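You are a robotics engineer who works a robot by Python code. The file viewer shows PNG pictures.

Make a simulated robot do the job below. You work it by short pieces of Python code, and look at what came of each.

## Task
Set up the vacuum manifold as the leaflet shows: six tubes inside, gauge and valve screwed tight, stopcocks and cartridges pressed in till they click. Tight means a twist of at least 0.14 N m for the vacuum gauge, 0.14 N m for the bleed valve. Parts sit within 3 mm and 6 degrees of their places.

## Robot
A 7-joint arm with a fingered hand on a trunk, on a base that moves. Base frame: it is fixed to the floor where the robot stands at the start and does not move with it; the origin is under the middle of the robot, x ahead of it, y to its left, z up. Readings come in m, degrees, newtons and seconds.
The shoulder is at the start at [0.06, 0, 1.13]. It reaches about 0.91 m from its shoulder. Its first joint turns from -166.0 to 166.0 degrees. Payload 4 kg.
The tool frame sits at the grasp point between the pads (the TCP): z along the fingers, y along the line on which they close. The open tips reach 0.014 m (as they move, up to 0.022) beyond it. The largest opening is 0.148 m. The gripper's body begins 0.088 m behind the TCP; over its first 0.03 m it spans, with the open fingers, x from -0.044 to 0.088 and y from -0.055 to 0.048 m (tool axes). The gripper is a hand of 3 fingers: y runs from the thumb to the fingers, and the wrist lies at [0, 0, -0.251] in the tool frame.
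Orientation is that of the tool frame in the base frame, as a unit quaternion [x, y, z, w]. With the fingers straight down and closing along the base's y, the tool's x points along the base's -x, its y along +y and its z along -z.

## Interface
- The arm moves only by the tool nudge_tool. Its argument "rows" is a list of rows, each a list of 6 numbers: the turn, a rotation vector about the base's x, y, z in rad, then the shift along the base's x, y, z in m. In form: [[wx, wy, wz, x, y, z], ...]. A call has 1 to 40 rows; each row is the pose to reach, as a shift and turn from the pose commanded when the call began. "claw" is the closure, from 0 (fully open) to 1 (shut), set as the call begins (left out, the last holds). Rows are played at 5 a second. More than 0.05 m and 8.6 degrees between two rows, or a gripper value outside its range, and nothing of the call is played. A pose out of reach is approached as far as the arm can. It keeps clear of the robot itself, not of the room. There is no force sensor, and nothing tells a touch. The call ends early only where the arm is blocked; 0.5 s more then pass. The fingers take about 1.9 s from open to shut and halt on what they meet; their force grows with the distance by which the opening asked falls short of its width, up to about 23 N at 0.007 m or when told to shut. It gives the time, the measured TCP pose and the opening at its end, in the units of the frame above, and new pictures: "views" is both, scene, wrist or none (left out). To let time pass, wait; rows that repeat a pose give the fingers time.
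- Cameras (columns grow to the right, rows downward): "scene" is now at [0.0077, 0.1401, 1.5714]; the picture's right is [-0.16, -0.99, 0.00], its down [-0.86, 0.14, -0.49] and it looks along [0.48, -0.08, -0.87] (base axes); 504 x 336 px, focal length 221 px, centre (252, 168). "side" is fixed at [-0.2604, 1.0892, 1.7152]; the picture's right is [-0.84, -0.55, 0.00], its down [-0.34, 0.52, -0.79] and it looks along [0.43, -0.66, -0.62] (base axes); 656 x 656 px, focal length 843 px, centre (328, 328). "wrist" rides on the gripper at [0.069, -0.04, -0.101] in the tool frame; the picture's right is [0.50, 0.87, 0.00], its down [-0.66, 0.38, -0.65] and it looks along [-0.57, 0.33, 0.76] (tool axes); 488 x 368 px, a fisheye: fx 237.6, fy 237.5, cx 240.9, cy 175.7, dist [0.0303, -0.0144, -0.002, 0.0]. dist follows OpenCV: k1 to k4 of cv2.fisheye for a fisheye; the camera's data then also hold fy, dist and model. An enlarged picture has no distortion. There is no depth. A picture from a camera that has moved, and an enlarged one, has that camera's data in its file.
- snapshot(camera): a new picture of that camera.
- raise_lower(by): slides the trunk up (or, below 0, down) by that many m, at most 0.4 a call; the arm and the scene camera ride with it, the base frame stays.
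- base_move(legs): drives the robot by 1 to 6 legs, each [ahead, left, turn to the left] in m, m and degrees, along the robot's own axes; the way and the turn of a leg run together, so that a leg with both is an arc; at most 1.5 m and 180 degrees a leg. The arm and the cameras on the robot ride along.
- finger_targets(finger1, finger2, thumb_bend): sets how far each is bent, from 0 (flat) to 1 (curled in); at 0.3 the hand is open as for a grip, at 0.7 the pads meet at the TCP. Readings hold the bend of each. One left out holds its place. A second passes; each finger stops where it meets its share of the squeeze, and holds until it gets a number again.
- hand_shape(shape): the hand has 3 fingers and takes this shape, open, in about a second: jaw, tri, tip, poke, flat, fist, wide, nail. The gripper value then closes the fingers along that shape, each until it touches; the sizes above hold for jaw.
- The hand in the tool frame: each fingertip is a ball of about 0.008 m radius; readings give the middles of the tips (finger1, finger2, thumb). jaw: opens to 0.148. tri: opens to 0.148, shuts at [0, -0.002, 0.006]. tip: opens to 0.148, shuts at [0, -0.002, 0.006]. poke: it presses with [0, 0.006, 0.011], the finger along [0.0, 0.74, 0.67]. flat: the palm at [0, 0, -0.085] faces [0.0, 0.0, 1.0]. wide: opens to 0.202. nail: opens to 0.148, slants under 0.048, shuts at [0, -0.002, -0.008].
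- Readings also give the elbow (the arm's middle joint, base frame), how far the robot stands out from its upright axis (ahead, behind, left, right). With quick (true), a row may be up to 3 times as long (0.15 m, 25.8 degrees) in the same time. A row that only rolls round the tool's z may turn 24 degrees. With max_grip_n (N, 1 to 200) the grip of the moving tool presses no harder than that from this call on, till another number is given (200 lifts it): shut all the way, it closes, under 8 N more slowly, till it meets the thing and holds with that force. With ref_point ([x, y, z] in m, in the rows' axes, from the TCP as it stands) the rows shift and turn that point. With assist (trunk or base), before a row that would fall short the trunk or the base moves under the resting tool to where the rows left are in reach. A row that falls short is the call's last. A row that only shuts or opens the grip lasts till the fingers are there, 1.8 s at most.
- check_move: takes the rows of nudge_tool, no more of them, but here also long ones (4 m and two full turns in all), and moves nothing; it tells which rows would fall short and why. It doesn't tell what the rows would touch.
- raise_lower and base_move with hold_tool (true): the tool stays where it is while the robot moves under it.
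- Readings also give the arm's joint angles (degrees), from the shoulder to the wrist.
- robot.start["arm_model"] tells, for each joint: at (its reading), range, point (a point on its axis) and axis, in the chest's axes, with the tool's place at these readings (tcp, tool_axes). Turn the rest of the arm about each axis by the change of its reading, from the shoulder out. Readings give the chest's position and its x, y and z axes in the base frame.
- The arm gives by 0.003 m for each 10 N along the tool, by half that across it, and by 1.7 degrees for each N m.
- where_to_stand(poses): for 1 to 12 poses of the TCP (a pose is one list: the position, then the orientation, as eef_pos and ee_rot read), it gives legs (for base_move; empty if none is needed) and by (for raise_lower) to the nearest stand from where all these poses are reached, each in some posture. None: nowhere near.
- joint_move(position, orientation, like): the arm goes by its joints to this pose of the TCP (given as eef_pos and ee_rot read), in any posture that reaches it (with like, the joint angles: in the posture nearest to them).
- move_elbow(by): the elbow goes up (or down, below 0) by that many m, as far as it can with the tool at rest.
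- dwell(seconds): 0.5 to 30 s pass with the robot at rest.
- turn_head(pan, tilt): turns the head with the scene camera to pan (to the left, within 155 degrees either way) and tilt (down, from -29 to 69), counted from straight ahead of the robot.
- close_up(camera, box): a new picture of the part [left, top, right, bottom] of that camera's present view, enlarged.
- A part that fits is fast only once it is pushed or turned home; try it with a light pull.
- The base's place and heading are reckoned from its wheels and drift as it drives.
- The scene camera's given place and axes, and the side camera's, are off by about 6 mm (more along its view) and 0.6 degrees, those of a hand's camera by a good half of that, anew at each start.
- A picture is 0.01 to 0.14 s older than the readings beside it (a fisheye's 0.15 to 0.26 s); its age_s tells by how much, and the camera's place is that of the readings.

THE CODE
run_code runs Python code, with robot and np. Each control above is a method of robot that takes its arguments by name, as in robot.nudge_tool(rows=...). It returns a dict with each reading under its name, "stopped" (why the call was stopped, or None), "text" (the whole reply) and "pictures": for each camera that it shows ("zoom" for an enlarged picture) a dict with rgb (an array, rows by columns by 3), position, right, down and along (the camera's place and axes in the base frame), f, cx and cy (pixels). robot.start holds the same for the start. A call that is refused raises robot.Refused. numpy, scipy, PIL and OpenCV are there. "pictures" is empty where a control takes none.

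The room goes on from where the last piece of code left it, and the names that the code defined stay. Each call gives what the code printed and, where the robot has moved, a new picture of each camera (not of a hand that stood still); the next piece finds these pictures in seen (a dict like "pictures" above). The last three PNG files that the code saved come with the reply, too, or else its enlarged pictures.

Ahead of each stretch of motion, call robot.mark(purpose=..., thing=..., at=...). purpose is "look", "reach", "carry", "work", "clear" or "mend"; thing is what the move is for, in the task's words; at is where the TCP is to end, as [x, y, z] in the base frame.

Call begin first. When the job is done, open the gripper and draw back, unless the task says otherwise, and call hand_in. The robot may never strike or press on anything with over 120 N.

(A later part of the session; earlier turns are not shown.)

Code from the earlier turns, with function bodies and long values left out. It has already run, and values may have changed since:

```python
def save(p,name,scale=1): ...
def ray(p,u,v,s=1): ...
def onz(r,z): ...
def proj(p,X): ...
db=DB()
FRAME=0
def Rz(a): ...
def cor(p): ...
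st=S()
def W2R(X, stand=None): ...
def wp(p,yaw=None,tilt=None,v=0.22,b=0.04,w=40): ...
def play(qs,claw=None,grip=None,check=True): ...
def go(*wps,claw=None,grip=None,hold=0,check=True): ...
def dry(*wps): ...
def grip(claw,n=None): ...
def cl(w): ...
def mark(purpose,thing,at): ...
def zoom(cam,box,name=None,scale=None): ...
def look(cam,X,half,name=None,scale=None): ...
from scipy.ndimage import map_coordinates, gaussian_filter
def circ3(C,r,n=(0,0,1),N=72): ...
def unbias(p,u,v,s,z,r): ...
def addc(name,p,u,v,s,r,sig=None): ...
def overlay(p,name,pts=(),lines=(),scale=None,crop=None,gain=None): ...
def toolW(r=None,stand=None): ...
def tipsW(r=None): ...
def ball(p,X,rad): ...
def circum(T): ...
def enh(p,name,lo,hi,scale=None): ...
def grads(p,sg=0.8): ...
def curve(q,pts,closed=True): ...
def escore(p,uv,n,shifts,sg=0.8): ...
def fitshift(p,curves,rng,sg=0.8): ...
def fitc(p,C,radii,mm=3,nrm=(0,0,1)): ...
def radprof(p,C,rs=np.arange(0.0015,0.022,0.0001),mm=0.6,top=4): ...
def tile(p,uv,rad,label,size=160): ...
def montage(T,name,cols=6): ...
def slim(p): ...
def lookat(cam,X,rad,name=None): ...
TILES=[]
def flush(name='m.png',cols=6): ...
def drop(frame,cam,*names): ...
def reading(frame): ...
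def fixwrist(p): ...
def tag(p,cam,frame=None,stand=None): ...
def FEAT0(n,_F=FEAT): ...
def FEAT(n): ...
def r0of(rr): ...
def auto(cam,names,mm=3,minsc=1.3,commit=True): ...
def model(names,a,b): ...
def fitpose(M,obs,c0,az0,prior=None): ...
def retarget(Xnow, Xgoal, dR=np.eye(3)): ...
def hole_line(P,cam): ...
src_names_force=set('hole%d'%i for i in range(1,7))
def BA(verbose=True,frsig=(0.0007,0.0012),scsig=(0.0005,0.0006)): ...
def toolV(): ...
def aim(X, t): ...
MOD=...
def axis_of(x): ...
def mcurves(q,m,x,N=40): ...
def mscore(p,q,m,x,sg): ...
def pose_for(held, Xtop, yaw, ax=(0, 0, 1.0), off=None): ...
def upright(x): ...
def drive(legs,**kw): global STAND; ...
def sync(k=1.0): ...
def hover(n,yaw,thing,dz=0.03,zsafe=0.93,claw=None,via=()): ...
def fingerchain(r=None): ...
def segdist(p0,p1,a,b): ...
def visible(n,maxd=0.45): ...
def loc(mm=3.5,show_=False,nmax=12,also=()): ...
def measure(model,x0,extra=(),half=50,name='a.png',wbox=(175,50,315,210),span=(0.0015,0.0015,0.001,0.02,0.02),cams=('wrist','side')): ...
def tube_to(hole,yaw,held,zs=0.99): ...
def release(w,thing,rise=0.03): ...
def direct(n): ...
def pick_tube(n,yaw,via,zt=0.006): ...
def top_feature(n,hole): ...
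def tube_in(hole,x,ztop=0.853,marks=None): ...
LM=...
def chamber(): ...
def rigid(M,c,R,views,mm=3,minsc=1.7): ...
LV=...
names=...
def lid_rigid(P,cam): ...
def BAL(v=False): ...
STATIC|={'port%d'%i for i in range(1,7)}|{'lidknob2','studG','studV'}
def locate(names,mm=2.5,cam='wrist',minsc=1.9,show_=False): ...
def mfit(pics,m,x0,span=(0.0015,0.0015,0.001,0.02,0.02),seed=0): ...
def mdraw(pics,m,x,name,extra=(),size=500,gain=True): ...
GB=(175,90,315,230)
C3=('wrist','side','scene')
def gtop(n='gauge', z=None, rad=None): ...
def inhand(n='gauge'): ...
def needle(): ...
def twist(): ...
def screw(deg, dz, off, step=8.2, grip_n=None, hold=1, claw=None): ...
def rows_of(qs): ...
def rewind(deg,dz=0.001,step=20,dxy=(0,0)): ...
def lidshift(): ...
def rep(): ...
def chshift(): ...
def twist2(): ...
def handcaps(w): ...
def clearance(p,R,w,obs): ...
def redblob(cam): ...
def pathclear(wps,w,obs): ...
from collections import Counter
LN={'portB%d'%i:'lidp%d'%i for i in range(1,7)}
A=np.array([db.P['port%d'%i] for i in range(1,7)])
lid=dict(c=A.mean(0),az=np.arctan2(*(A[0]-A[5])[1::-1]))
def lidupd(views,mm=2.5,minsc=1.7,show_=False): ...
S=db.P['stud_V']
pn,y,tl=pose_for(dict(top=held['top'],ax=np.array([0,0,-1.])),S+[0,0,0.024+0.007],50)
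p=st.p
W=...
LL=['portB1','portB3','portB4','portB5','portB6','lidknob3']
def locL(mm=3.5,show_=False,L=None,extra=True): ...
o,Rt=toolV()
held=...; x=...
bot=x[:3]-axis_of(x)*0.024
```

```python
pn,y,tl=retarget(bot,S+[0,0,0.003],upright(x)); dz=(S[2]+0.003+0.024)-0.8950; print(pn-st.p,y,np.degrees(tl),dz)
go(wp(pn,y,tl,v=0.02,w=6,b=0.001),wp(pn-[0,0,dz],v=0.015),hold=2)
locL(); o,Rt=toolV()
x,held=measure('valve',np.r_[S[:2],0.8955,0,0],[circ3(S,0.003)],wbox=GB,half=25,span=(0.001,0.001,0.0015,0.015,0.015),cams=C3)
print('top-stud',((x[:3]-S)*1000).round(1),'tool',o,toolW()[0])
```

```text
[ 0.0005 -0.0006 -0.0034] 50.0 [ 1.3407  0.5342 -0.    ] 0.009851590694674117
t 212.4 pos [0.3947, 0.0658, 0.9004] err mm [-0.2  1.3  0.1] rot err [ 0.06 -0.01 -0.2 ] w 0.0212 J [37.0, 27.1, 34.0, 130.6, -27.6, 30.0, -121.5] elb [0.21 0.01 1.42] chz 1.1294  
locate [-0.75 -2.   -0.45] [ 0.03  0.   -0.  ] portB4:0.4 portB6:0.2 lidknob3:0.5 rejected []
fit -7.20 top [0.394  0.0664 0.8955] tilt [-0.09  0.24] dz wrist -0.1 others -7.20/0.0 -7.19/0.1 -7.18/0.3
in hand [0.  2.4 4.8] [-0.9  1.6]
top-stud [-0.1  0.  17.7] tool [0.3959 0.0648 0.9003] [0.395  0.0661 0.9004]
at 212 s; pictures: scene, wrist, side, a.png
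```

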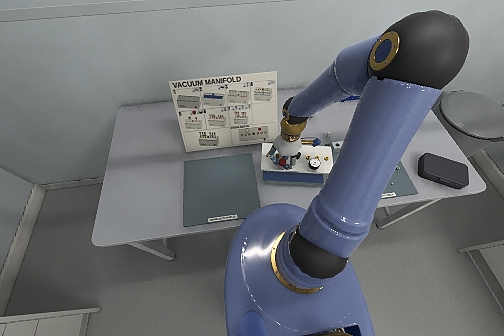

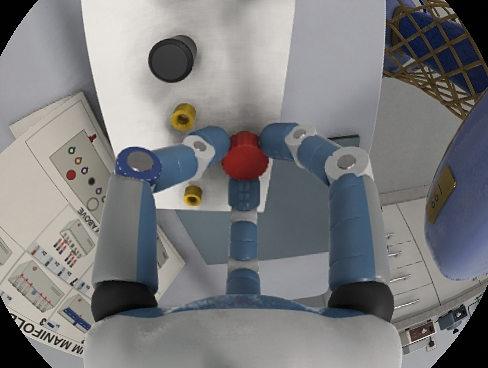

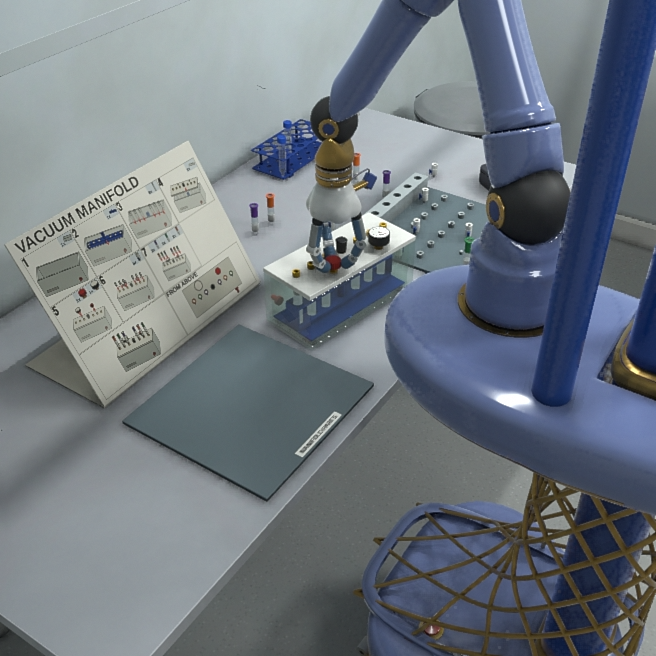

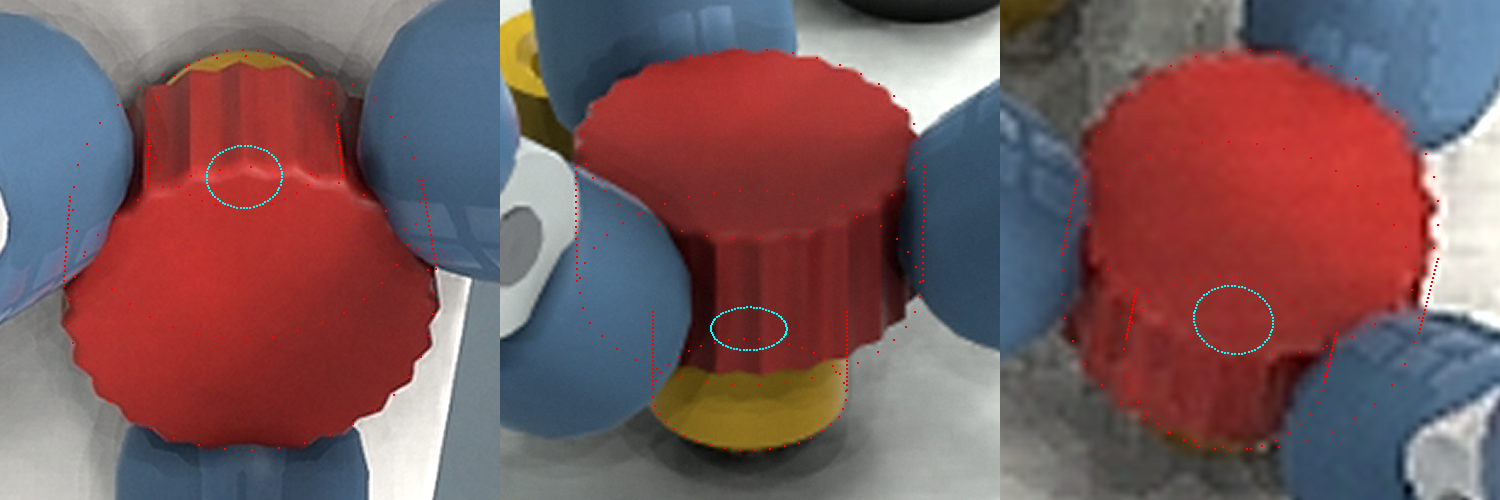

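```python
AX=db.P['stud_V'].copy()
def canturn(deg):
    qs=[np.r_[st.p,st.yaw-d,st.tilt] for d in np.linspace(0,deg,20)[1:]]; return robot.check_move(rows=rows_of(np.array(qs)))['text'][:160]
for d in (330,345,360,375): print(d,canturn(d))
print(gtop('valve',0.8955)[:3])
```

```text
330 every row is in reach
fingertips at the last pose, as now bent (base frame): [[0.382, 0.05, 0.894], [0.387, 0.083, 0.895], [0.412, 0.062, 0.894]]
345 every row is in reach
fingertips at the last pose, as now bent (base frame): [[0.379, 0.054, 0.894], [0.392, 0.084, 0.895], [0.411, 0.058, 0.894]]
360 every row is in reach
fingertips at the last pose, as now bent (base frame): [[0.377, 0.059, 0.894], [0.397, 0.084, 0.895], [0.408, 0.054, 0.894]]
375 every row is in reach
fingertips at the last pose, as now bent (base frame): [[0.376, 0.064, 0.894], [0.402, 0.083, 0.895], [0.405, 0.051, 0.894]]
(np.float64(0.8963391156146485), np.float64(0.4), np.float64(2.452483138223393))
at 212 s; pictures: scene, wrist, side, 1441_zoom.png
```

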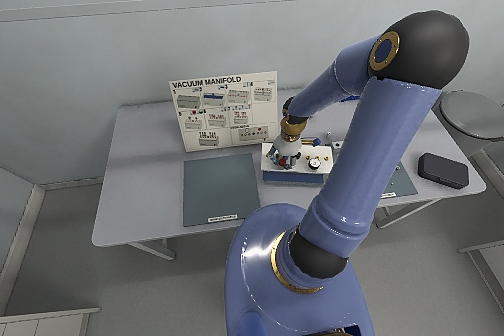

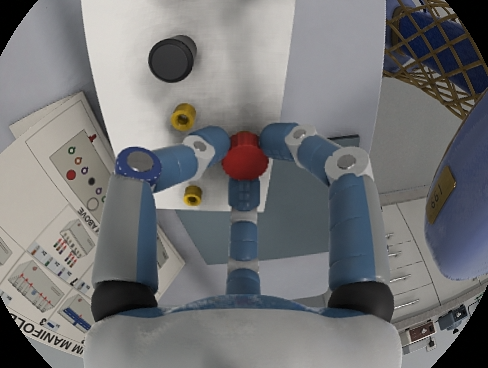

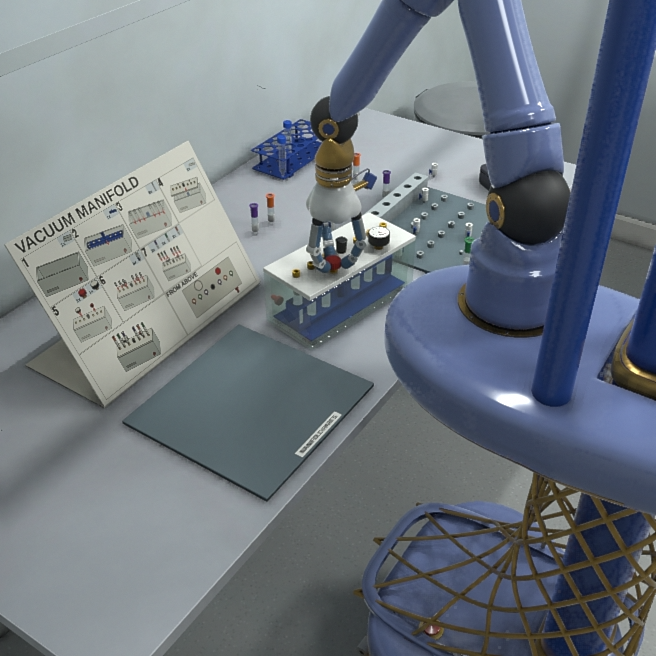

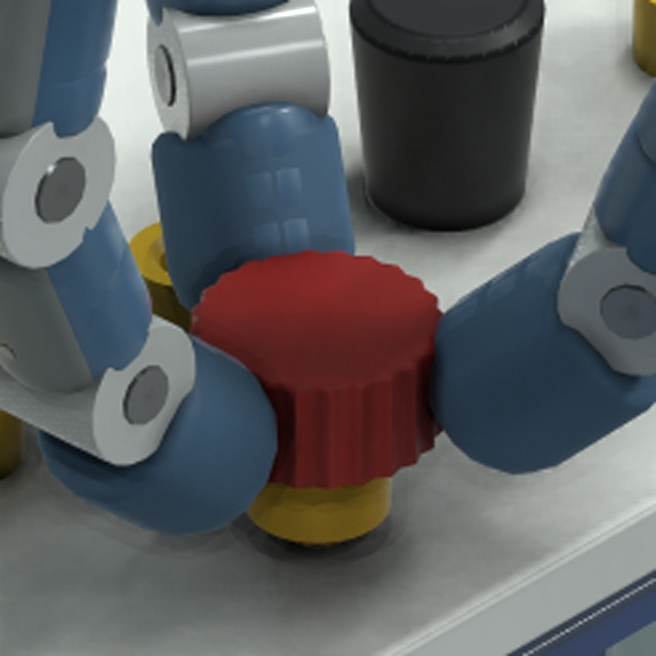

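```python
mark('work','bleed valve',st.p-[0,0,0.0035])
screw(316,-0.0014,held['top'],step=8.4,hold=1); turned=316
def vtop(z):
    global held
    locL(); x,held=measure('valve',np.r_[AX[:2],z,0,0],wbox=GB,half=25,span=(0.0008,0.0008,0.001,0.008,0.008),cams=C3); print('top-stud',((x[:3]-AX)*1000).round(2),'twist',twist(),circum(st.r['fingertips'])); return x
x=vtop(0.8945); print(lidshift())
```

```text
t 220.6 pos [0.3951, 0.0675, 0.8985] err mm [-0.4  1.3 -0.4] rot err [ 0.02 -0.16  0.13] w 0.0226 J [-34.5, 32.3, -46.7, 130.0, 42.5, 35.7, 131.1] elb [0.24 0.19 1.4 ] chz 1.1294  
locate [-0.54 -0.89 -0.04] [-0.    0.01 -0.02] portB4:0.9 lidknob3:1.1 rejected []
fit -5.27 top [0.3944 0.0665 0.8944] tilt [-0.55 -0.03] dz wrist 0.2 others -5.27/0.0 -5.25/0.8 -5.25/0.8
in hand [0.5 2.4 4.1] [-0.6  1.7]
top-stud [ 0.3   0.13 16.55] twist (np.float64(0.07), np.float64(0.2)) (array([0.    , 0.0024]), np.float64(0.01907472017491085))
{'port1': [1.2, -0.2], 'port4': [1.8, -3.6], 'port5': [1.5, -0.2], 'port6': [1.5, -0.2], 'studV': [0.6, -2.7]}
at 221 s; pictures: scene, wrist, side, a.png
```

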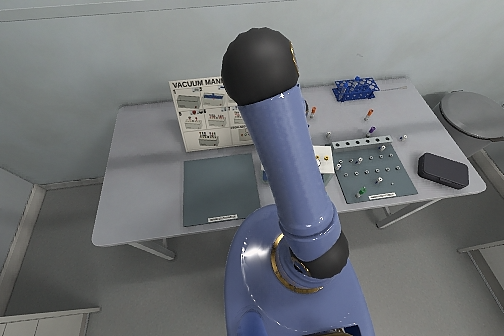

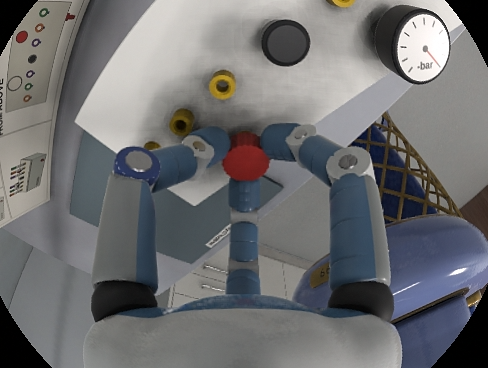

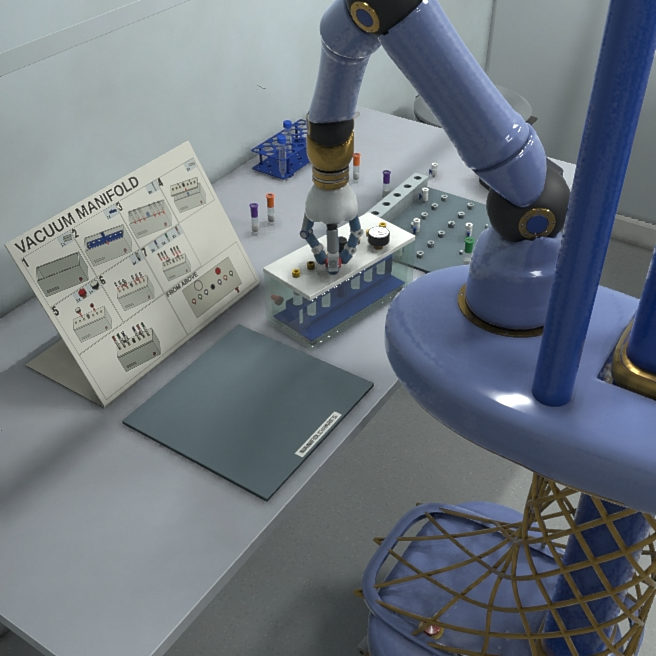

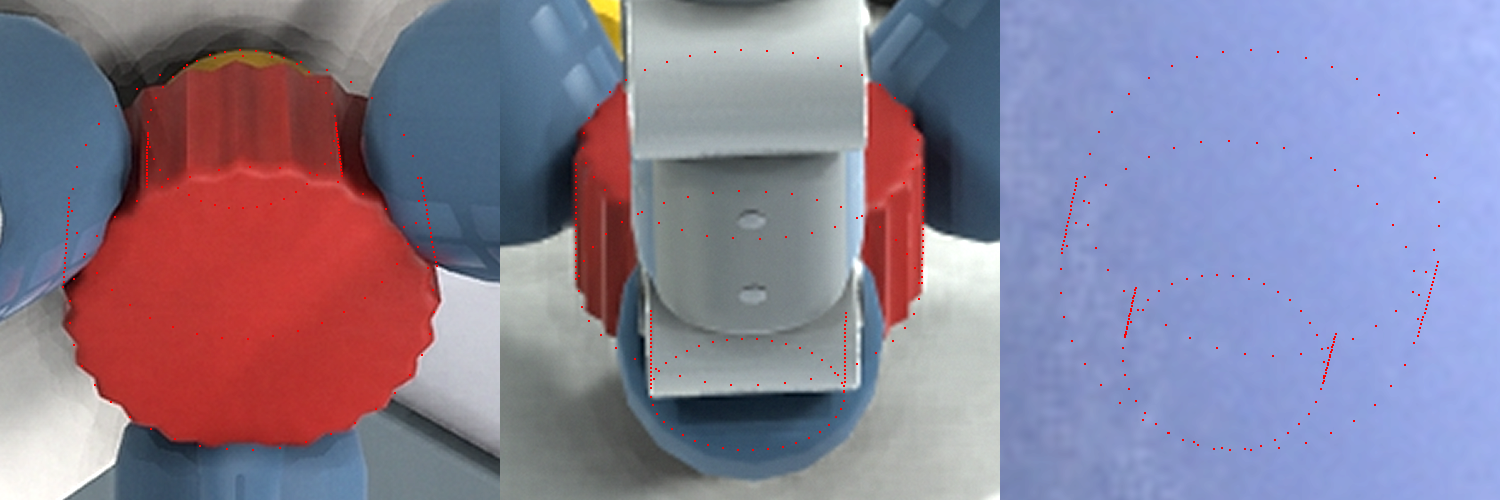

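```python
lidupd({'side':['lidp1','lidp3','lidp5','lidp6'],'wrist':['lidp3','lidp4','lidp5','lidknob']}); AX=db.P['stud_V'].copy()
def rewind2(yaw1,z1,up=0.003,step=20):
    c=W2R(AX)[:2]; deg=yaw1-st.yaw; z0=st.p[2]
    qs=[np.r_[c,z0+up*0.7,st.yaw+4,0,0,0]]; n=int(np.ceil((deg-4)/step))+1; w=np.ones(n); w[0]=w[-1]=0.5; s=np.cumsum(w)/w.sum()
    qs+=[np.r_[c,z1+(max(z0,z1)+up-z1)*min(1,(1-k)/0.1),st.yaw+4+(deg-4)*k,0,0,0] for k in s]
    return play(np.array(qs+[qs[-1]]*2))
grip(cl(0.036),200); rewind2(77.5,0.8944+0.004)
x=vtop(0.8944); print(st.r['joint angles'])
```

```text
lidp3_t out of view
pose [0.4187 0.0021 0.8781] tilt [-0. -0.] az -102.66 res [2.2, 1.0, 0.7, 2.0, 0.8, 3.7]
[('lidp1', 'si'), ('lidp5', 'si'), ('lidp6', 'si'), ('lidp4', 'wr'), ('lidp5', 'wr'), ('lidknob', 'wr')] lid moved [0.27 0.23 0.  ] 0.12
t 221.8 pos [0.3951, 0.0677, 0.8982] err mm [-0.4  1.5 -0.7] rot err [ 0.02 -0.16  0.3 ] w 0.0363 J [-34.4, 32.3, -46.5, 130.0, 42.5, 35.7, 131.0] elb [0.24 0.19 1.4 ] chz 1.1293  
Traceback (most recent call last):
  File "code112", line 7, in <module>
    grip(cl(0.036),200); rewind2(77.5,0.8944+0.004)
                         ~~~~~~~^^^^^^^^^^^^^^^^^^^
  File "code112", line 6, in rewind2
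    return play(np.array(qs+[qs[-1]]*2))
  File "code13", line 47, in play
    r=robot.nudge_tool(rows=rows,**kw)
Refused: row 18 steps farther than a row can; nothing moved
at 222 s; pictures: scene, wrist, side, 1463_zoom.png, 1464_zoom.png, 1465_zoom.png
```

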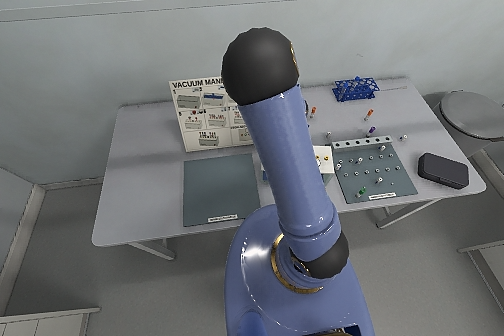

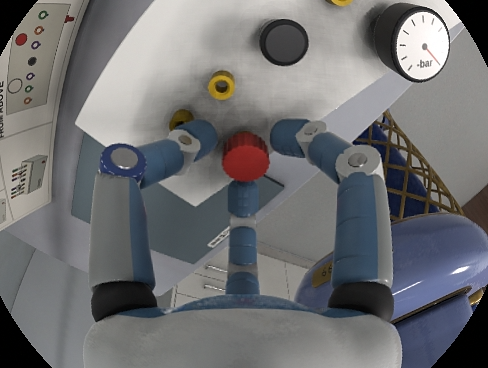

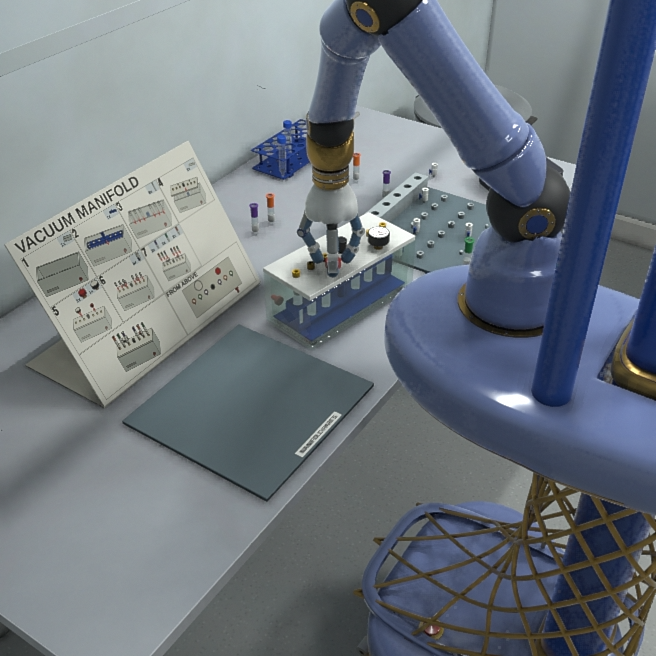

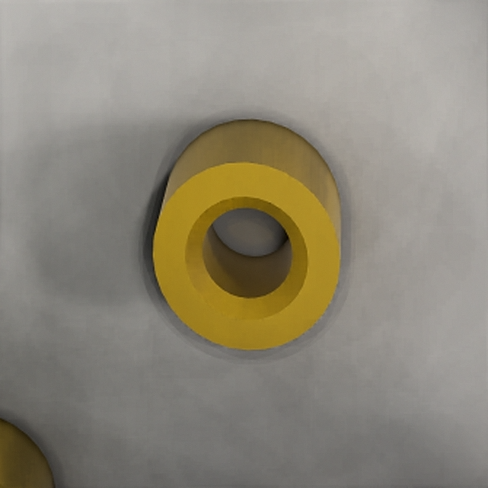

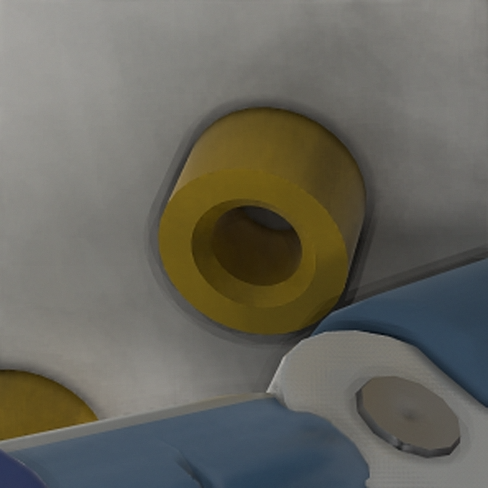

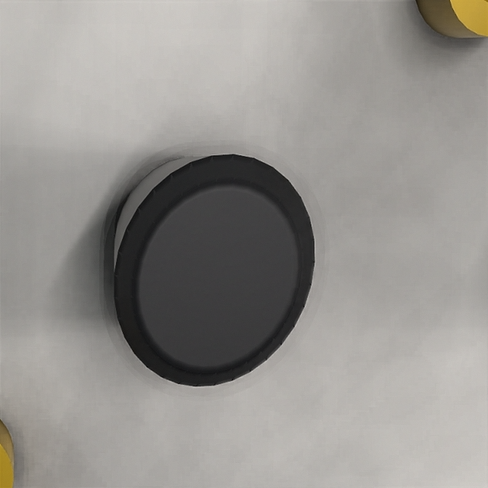

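```python
def rewind2(yaw1,z1,up=0.0025,step=21):
    c=W2R(AX)[:2]; zt=max(st.p[2],z1)+up; y0=st.yaw+6; y1=yaw1-11
    qs=[np.r_[c,zt,y0,0,0,0]]; n=int(np.ceil((y1-y0)/step))+1; w=np.ones(n); w[0]=w[-1]=0.6; s=np.cumsum(w)/w.sum()
    qs+=[np.r_[c,zt,y0+(y1-y0)*k,0,0,0] for k in s]+[np.r_[c,(zt+z1)/2,yaw1-3,0,0,0],np.r_[c,z1,yaw1,0,0,0]]
    return play(np.array(qs+[qs[-1]]*1))
rewind2(77.5,0.8944+0.004)
x=vtop(0.8944); print(st.r['joint angles'])
```

```text
t 226.2 pos [0.3947, 0.0673, 0.898] err mm [ 0.7  1.  -0.4] rot err [0.04 0.32 0.07] w 0.0363 J [39.4, 28.5, 38.4, 131.2, -35.4, 30.8, -140.8] elb [0.22 0.   1.41] chz 1.1294  
locate [ 0.96  0.13 -0.45] [ 0.01 -0.03  0.02] portB4:1.7 lidknob3:2.2 rejected []
fit -7.41 top [0.3937 0.067  0.895 ] tilt [-0.28  0.04] dz wrist -2.0 others -7.41/0.0 -7.41/0.0 -7.41/0.0
in hand [-0.1  0.6  3.3] [0.2 0.5]
top-stud [-0.54  0.47 17.16] twist (np.float64(-0.08), np.float64(-0.01)) (array([-0.0002,  0.0003]), np.float64(0.02597897177570671))
[39.4, 28.5, 38.4, 131.2, -35.4, 30.8, -140.8]
at 226 s; pictures: scene, wrist, side, a.png
```

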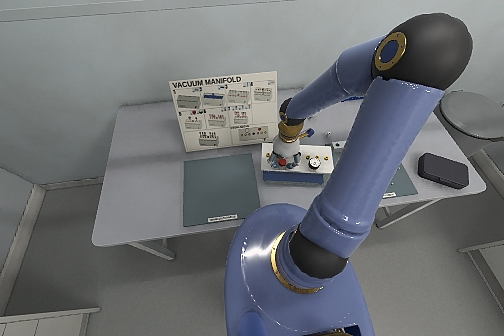

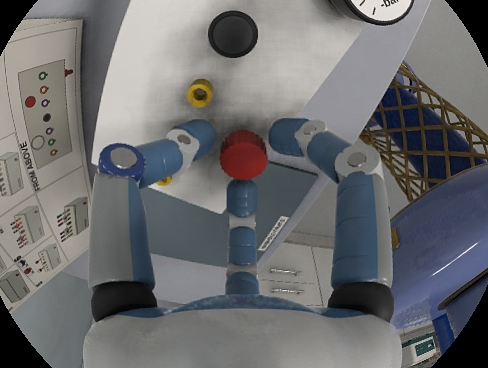

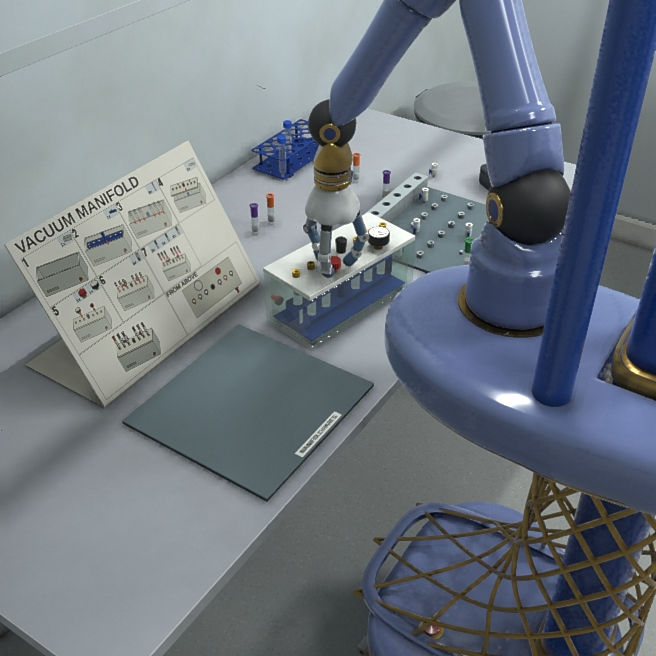

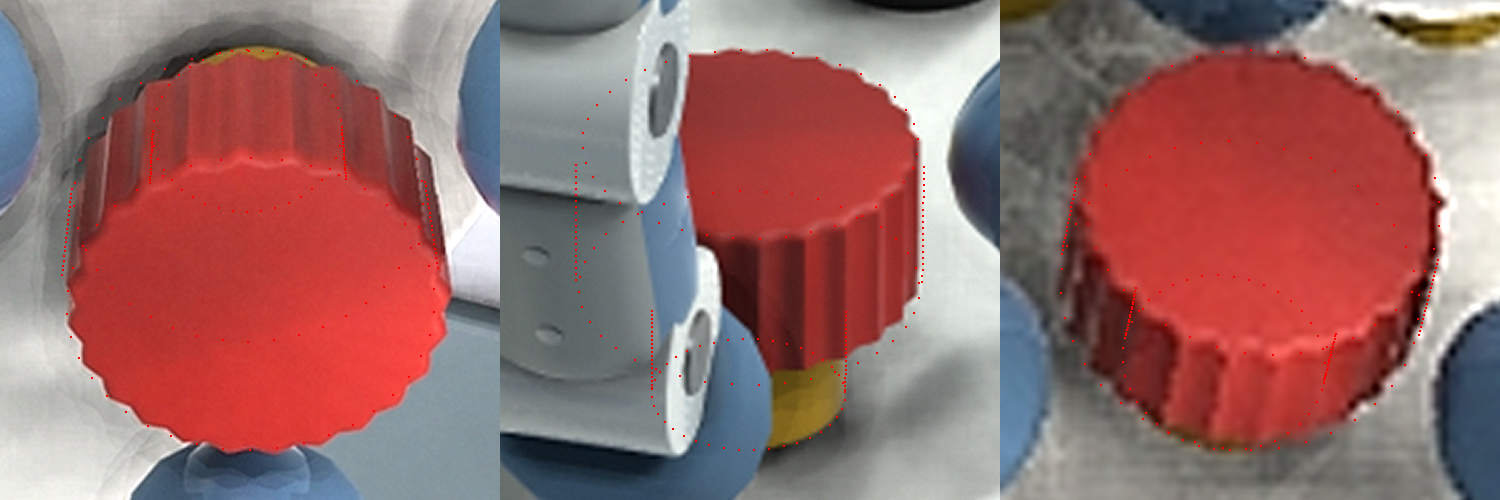

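```python
grip(1.0,10); c,r_=circum(st.r['fingertips']); print(c,r_)
off=st.R.T@(W2R(AX)-st.p); off[2]=0; print(off)
screw(382.5,-0.0013,off,step=11.5,hold=2); turned+=382.5
x=vtop(0.8932); print(lidshift())
```

```text
t 227.3 pos [0.3946, 0.0671, 0.898] err mm [ 0.6  0.8 -0.4] rot err [ 0.04  0.32 -0.16] w 0.023 J [39.4, 28.4, 38.3, 131.3, -35.4, 30.7, -140.7] elb [0.21 0.   1.41] chz 1.1293  
[0.0003 0.0004] 0.018982369946332126
[0. 0. 0.]
t 235.0 pos [0.3944, 0.0673, 0.8969] err mm [ 0.4  1.  -0.2] rot err [ 0.15 -0.05 -0.23] w 0.023 J [-42.1, 36.6, -55.5, 131.4, 52.5, 38.4, 162.0] elb [0.24 0.23 1.39] chz 1.1293  
locate [-0.08 -0.33 -0.05] [-0.02 -0.08  0.06] portB6:1.5 lidknob3:1.5 rejected []
fit -5.11 top [0.3942 0.0673 0.8937] tilt [-0.67  0.12] dz wrist -1.2 others -5.10/0.1 -5.10/0.1 -5.10/0.1
in hand [0.1 0.7 3.2] [0.3 0.6]
top-stud [-0.06  0.76 15.88] twist (np.float64(-0.12), np.float64(-0.35)) (array([0.001 , 0.0007]), np.float64(0.019287702539667537))
{'port1': [1.9, -0.3], 'port4': [-2.6, 3.4], 'port5': [1.7, -0.0], 'port6': [1.6, -0.0], 'studV': [1.7, 0.8]}
at 235 s; pictures: scene, wrist, side, a.png
```

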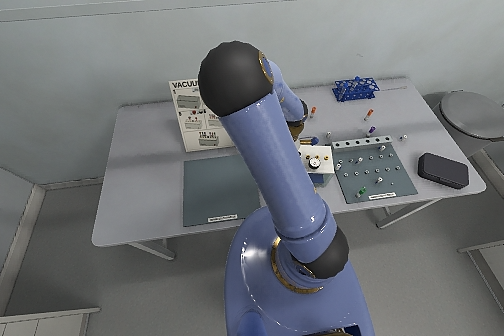

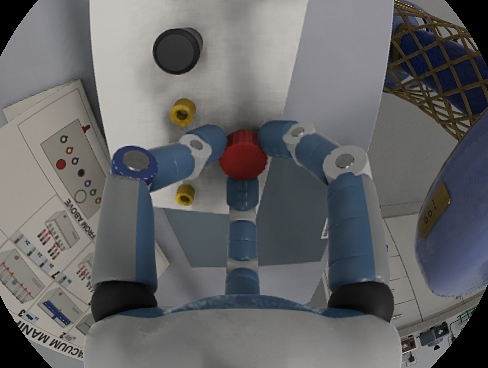

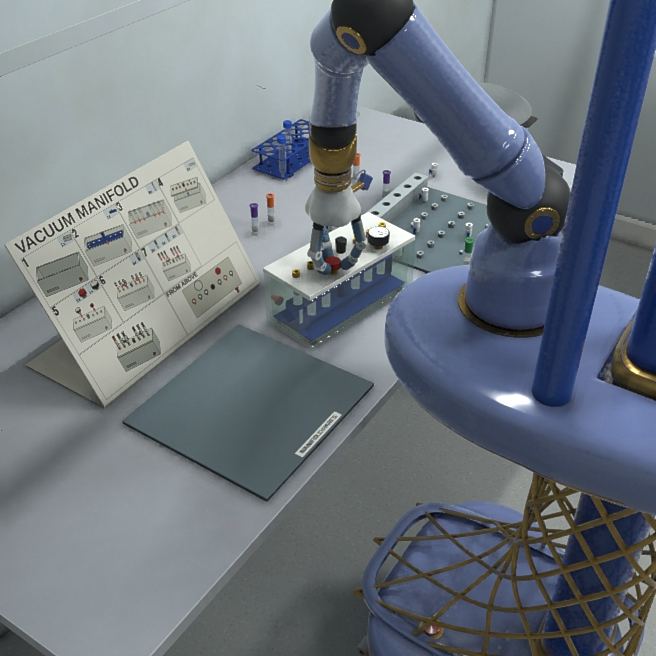

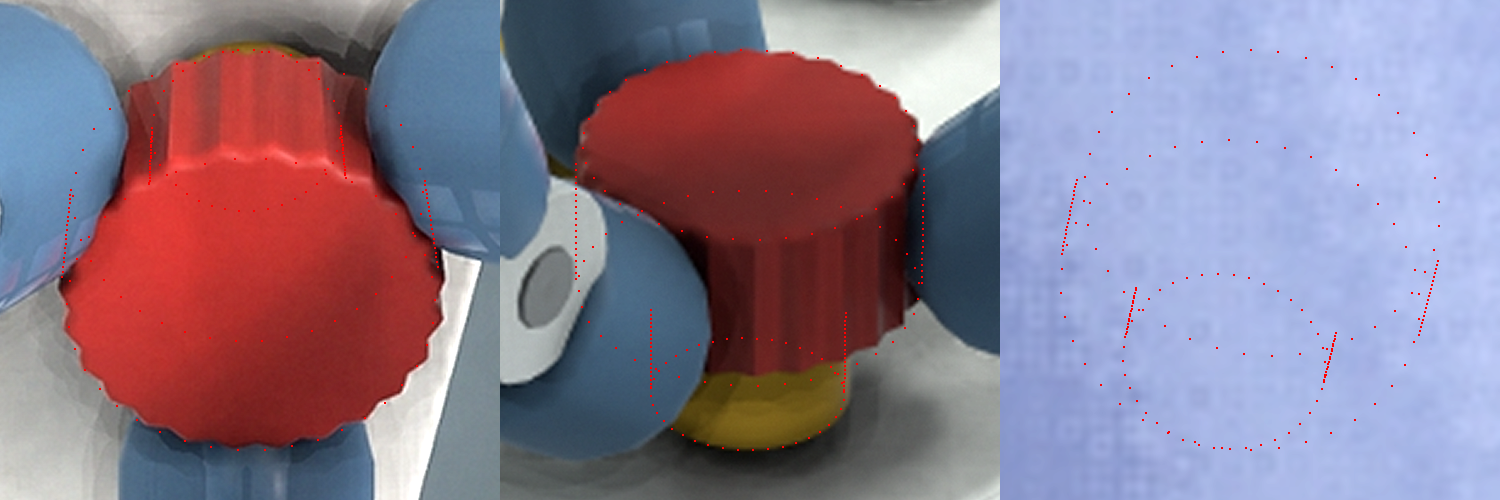

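```python
lidupd({'side':['lidp1','lidp3','lidp5','lidp6'],'wrist':['lidp4','lidp6','lidknob']},minsc=1.85); AX=db.P['stud_V'].copy()
def vside(z):
    p=look('side',np.r_[AX[:2],z-0.012],25); m=MOD['valve']; q=cor(p); zs=np.arange(z-0.002,z+0.002,0.00005)
    sc=[mscore(p,q,m,np.r_[AX[:2],k,0,0],1.2) for k in zs]; k=zs[int(np.argmax(sc))]; print('valve top above stud',round((k-AX[2])*1000,2)); return k,p
zt,p=vside(0.8933); save(p,'v.png',1)
grip(cl(0.036),200); rewind2(100,0.8932+0.0046)
print(st.r['joint angles'])
```

```text
pose [0.4192 0.0022 0.878 ] tilt [-0.  0.] az -102.32 res [0.9, 1.5, 1.5, 1.1, 1.2]
[('lidp1', 'si'), ('lidp5', 'si'), ('lidp6', 'si'), ('lidp6', 'wr'), ('lidknob', 'wr')] lid moved [ 0.48  0.06 -0.01] 0.34
valve top above stud 15.35
t 236.2 pos [0.3939, 0.0675, 0.8986] err mm [-0.1  1.2  1.5] rot err [ 0.1   0.05 -0.08] w 0.0364 J [-42.0, 36.6, -55.4, 131.4, 52.6, 38.3, 161.9] elb [0.24 0.23 1.39] chz 1.1293  
t 241.1 pos [0.3957, 0.0674, 0.8973] err mm [ 1.6  1.2 -0.5] rot err [0.06 0.25 0.14] w 0.0362 J [42.2, 30.0, 41.6, 131.1, -39.1, 31.8, -160.3] elb [ 0.21 -0.01  1.41] chz 1.1296  
[42.2, 30.0, 41.6, 131.1, -39.1, 31.8, -160.3]
at 241 s; pictures: scene, wrist, side, v.png
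```

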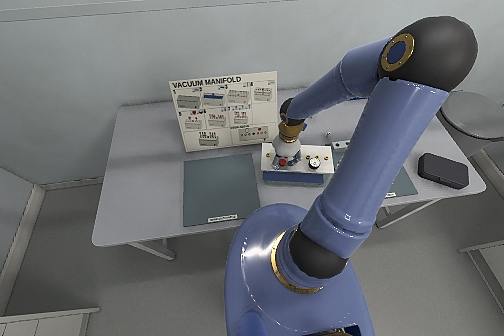

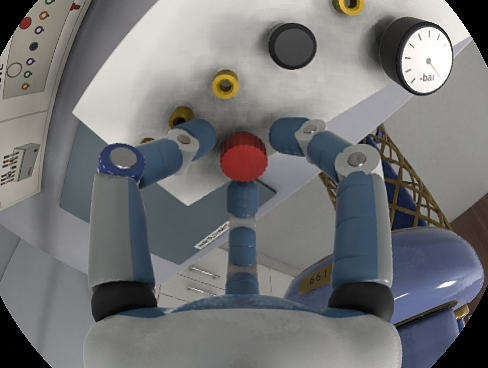

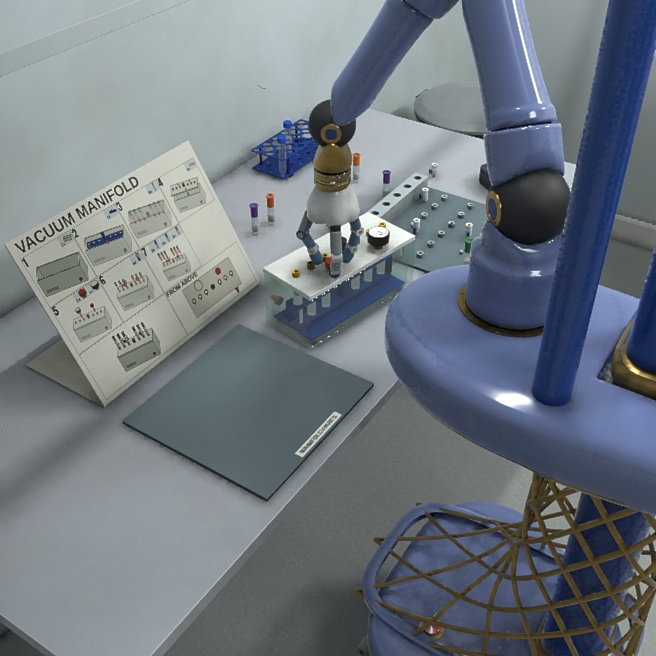

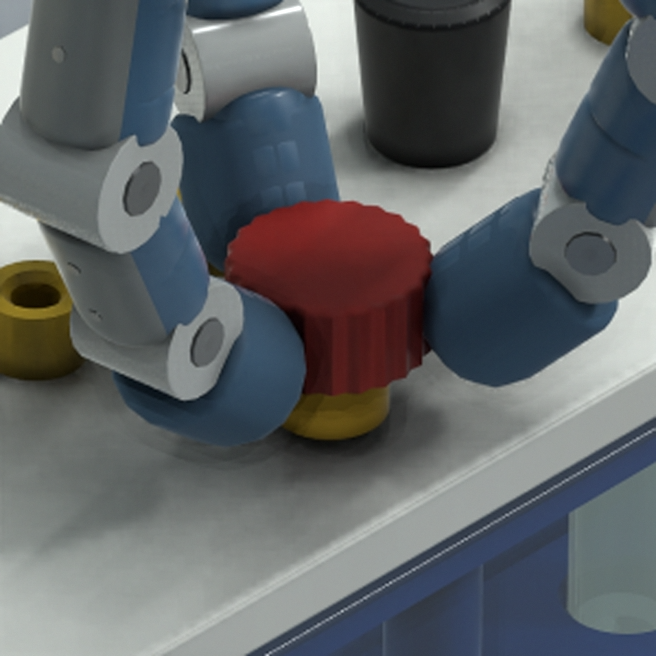

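```python
grip(1.0,10); c,r_=circum(st.r['fingertips']); print(c,r_)
screw(362,-0.00125,np.zeros(3),step=11.5,hold=2); turned+=362
def ribs():
    # phase of the knob's ribs in the world and in the hand, from the outline of its top in the wrist picture
    p=zoom('wrist',(205,120,285,195)); q=cor(p); o,Rt=toolV(); C=np.r_[AX[:2],zt]; uv,sc=fitc(p,C,[0.0132],3); C=onz(ray(q,*uv),zt)
    th=np.radians(np.arange(0,360,0.5)); rr=np.arange(0.011,0.0155,0.00005); Pn=C+np.stack([np.outer(np.cos(th),rr),np.outer(np.sin(th),rr),np.zeros((len(th),len(rr)))],-1)
    U=proj(q,Pn.reshape(-1,3))-0.5; a=p['rgb'].astype(float); red=(a[...,0]-a[...,1:].mean(-1))/(a.sum(-1)+20); I=map_coordinates(red,[U[:,1],U[:,0]],order=1).reshape(len(th),-1)
    Rr=0.011+(I>0.15).sum(1)*0.00005; d=(np.degrees(th)-(st.yaw+30)+180)%360-180; m=np.abs(d)<70
    y=Rr[m]-np.polyval(np.polyfit(d[m],Rr[m],4),d[m]); out={N:(y*np.exp(1j*N*th[m])).mean() for N in range(16,33)}; N=max(out,key=lambda k:abs(out[k]))
    ph=np.degrees(np.angle(out[24]))/24; print('ribs N',N,'amp %.2f'%(abs(out[24])*2000),'world phase %.1f'%(ph%15),'in hand %.1f'%((ph-st.yaw)%15)); return p
zt,p=vside(0.892); locL(); p=ribs(); save(p,'w.png',1.5); print(twist(),lidshift(),circum(st.r['fingertips']))
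```

```text
t 242.2 pos [0.3955, 0.0672, 0.8971] err mm [ 1.4  1.  -0.7] rot err [-0.01  0.16 -0.02] w 0.0217 J [42.2, 30.0, 41.5, 131.2, -39.0, 31.7, -160.1] elb [ 0.21 -0.01  1.41] chz 1.1296  
[-0.0008  0.0015] 0.01849944472693113
t 249.5 pos [0.3928, 0.0655, 0.896] err mm [-1.3 -0.7 -0.6] rot err [ 0.25 -0.06  0.19] w 0.0223 J [-35.7, 32.5, -47.7, 131.4, 45.6, 34.1, 124.3] elb [0.24 0.2  1.4 ] chz 1.1291  
valve top above stud 14.75
locate [-0.58 -0.55 -0.46] [-0.    0.01 -0.02] portB4:0.6 lidknob3:0.7 rejected []
ribs N 24 amp 0.24 world phase 5.2 in hand 12.2
(np.float64(-0.07), np.float64(0.11)) {'port1': [1.5, -0.3], 'port4': [1.4, -0.4], 'port5': [1.6, -0.2], 'port6': [1.5, -0.1], 'studV': [-0.4, 4.6]} (array([-0.0008,  0.0002]), np.float64(0.019099161799911148))
at 250 s; pictures: scene, wrist, side, w.png
```

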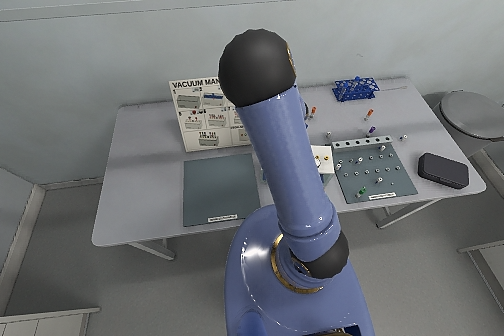

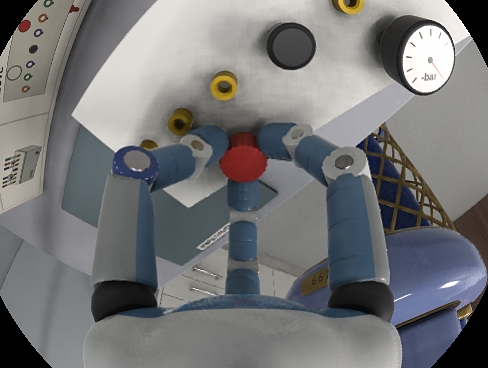

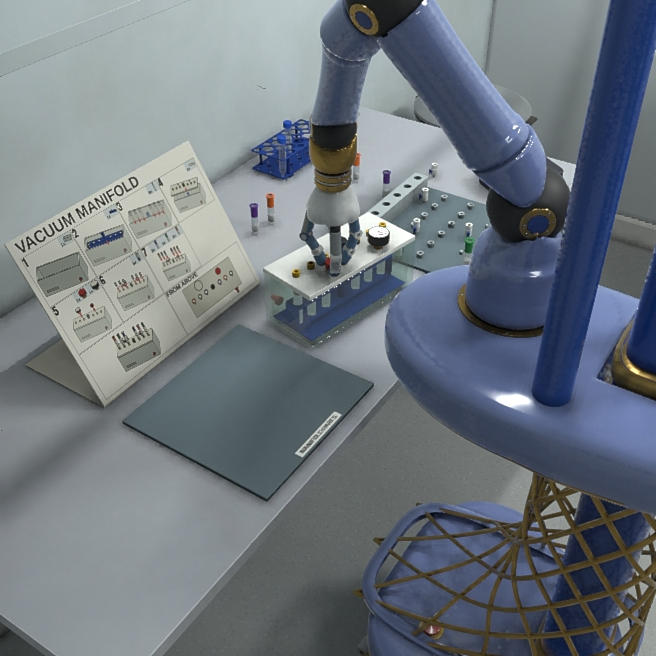

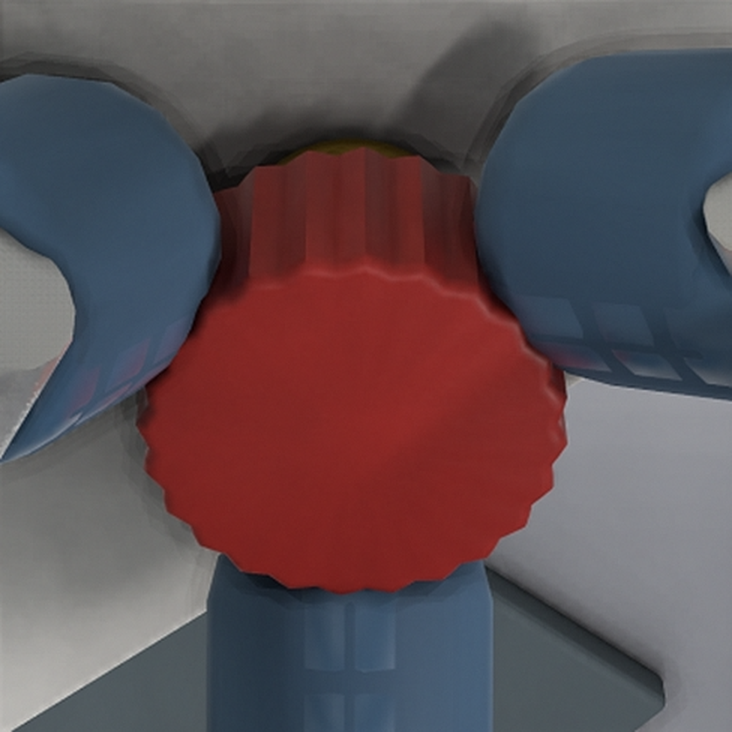

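```python
screw(38,-0.0001,np.zeros(3),step=4,grip_n=22,claw=1.0,hold=2); turned+=38
zt,p=vside(0.892); locL(); p=ribs(); save(p,'w.png',1.5); print(twist(),lidshift(),circum(st.r['fingertips']))
```

```text
t 252.2 pos [0.3925, 0.0656, 0.8959] err mm [-1.6 -0.6 -0.6] rot err [-0.11  0.2   0.67] w 0.0221 J [-42.2, 37.2, -55.8, 131.2, 52.8, 38.7, 155.9] elb [0.24 0.23 1.39] chz 1.1291  
valve top above stud 14.05
locate [-1.9  -0.41 -0.07] [ 0.02  0.04 -0.05] portB6:1.0 lidknob3:1.4 rejected []
ribs N 23 amp 0.21 world phase 7.3 in hand 7.3
(np.float64(0.02), np.float64(0.69)) {'port1': [0.1, -0.4], 'port4': [-3.2, 2.9], 'port5': [1.5, -0.9], 'port6': [1.8, -1.0], 'studV': [1.3, -4.3]} (array([0.0001, 0.0014]), np.float64(0.01772479531414146))
at 252 s; pictures: scene, wrist, side, w.png
```

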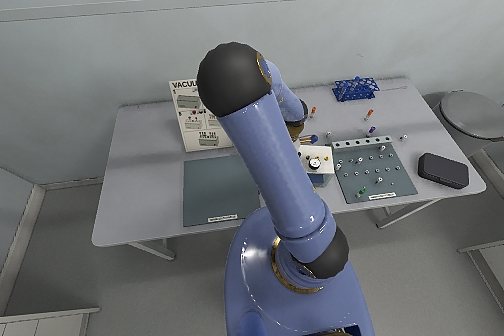

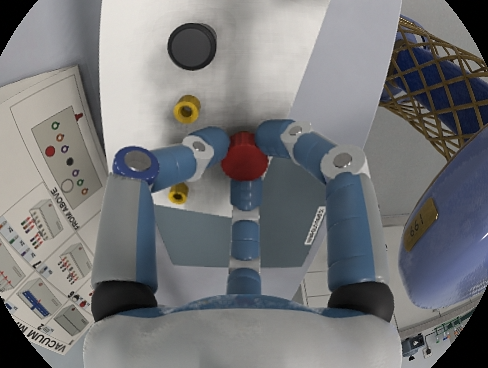

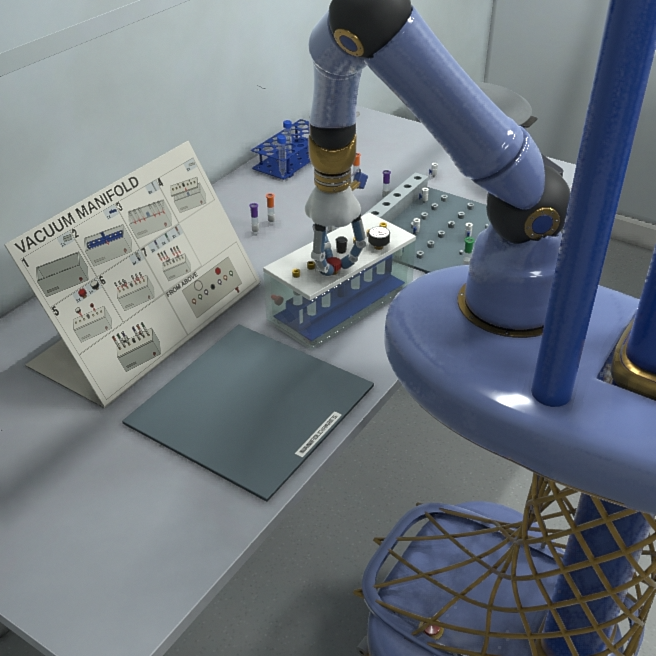

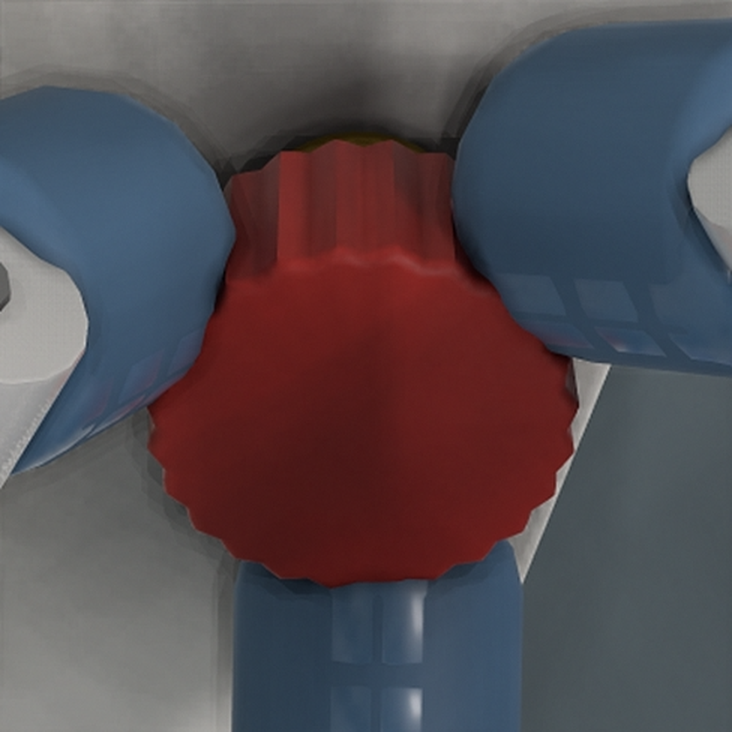

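```python
print(st.r['fingertips'])
screw(8,0,np.zeros(3),step=2.7,grip_n=22,claw=1.0,hold=2); turned+=8
lidupd({'side':['lidp1','lidp3','lidp5','lidp6']},minsc=1.85); AX=db.P['stud_V'].copy()
zt,p=vside(0.892); save(p,'v.png',1); locL(); p=ribs(); save(p,'w.png',1.5); print(twist(),lidshift(),st.r['fingertips'])
r=auto('side',['foot1','foot4','foot3'],mm=2,commit=False); print({n:((v[3]*1000).round(1),round(v[2],1)) for n,v in r.items()}); TILES.clear()
```

```text
[[0.0169, 0.0071, 0.006], [-0.0146, 0.0113, 0.0046], [-0.0005, -0.0163, 0.0054]]
t 253.9 pos [0.3945, 0.0664, 0.8962] err mm [ 0.4  0.2 -0.3] rot err [0.   0.26 0.72] w 0.0224 J [-43.2, 38.2, -57.3, 131.2, 54.3, 39.9, 162.6] elb [0.25 0.23 1.38] chz 1.1291  
pose [0.4188 0.0017 0.8781] tilt [-0.  0.] az -102.86 res [0.0, 0.2, 0.2]
[('lidp1', 'si'), ('lidp5', 'si'), ('lidp6', 'si')] lid moved [-0.4  -0.46  0.  ] -0.55
valve top above stud 14.1
locate [-0.74 -1.51  0.49] [ 0.02 -0.03  0.02] portB6:0.4 lidknob3:0.2 rejected []
ribs N 24 amp 0.20 world phase 6.5 in hand 14.5
(np.float64(-0.12), np.float64(0.6)) {'port1': [0.1, -0.4], 'port4': [-1.2, 4.4], 'port5': [1.6, -0.8], 'port6': [1.8, -1.0], 'studV': [-1.1, 1.2]} [[0.0169, 0.0071, 0.006], [-0.0146, 0.0113, 0.0046], [-0.0005, -0.0163, 0.0054]]
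{'foot1': (array([-0.8, -0.1,  0. ]), np.float64(1.2)), 'foot4': (array([-2.2,  2.7,  0. ]), np.float64(1.6)), 'foot3': (array([-0.5,  0.7,  0. ]), np.float64(1.2))}
at 254 s; pictures: scene, wrist, side, v.png, w.png
```

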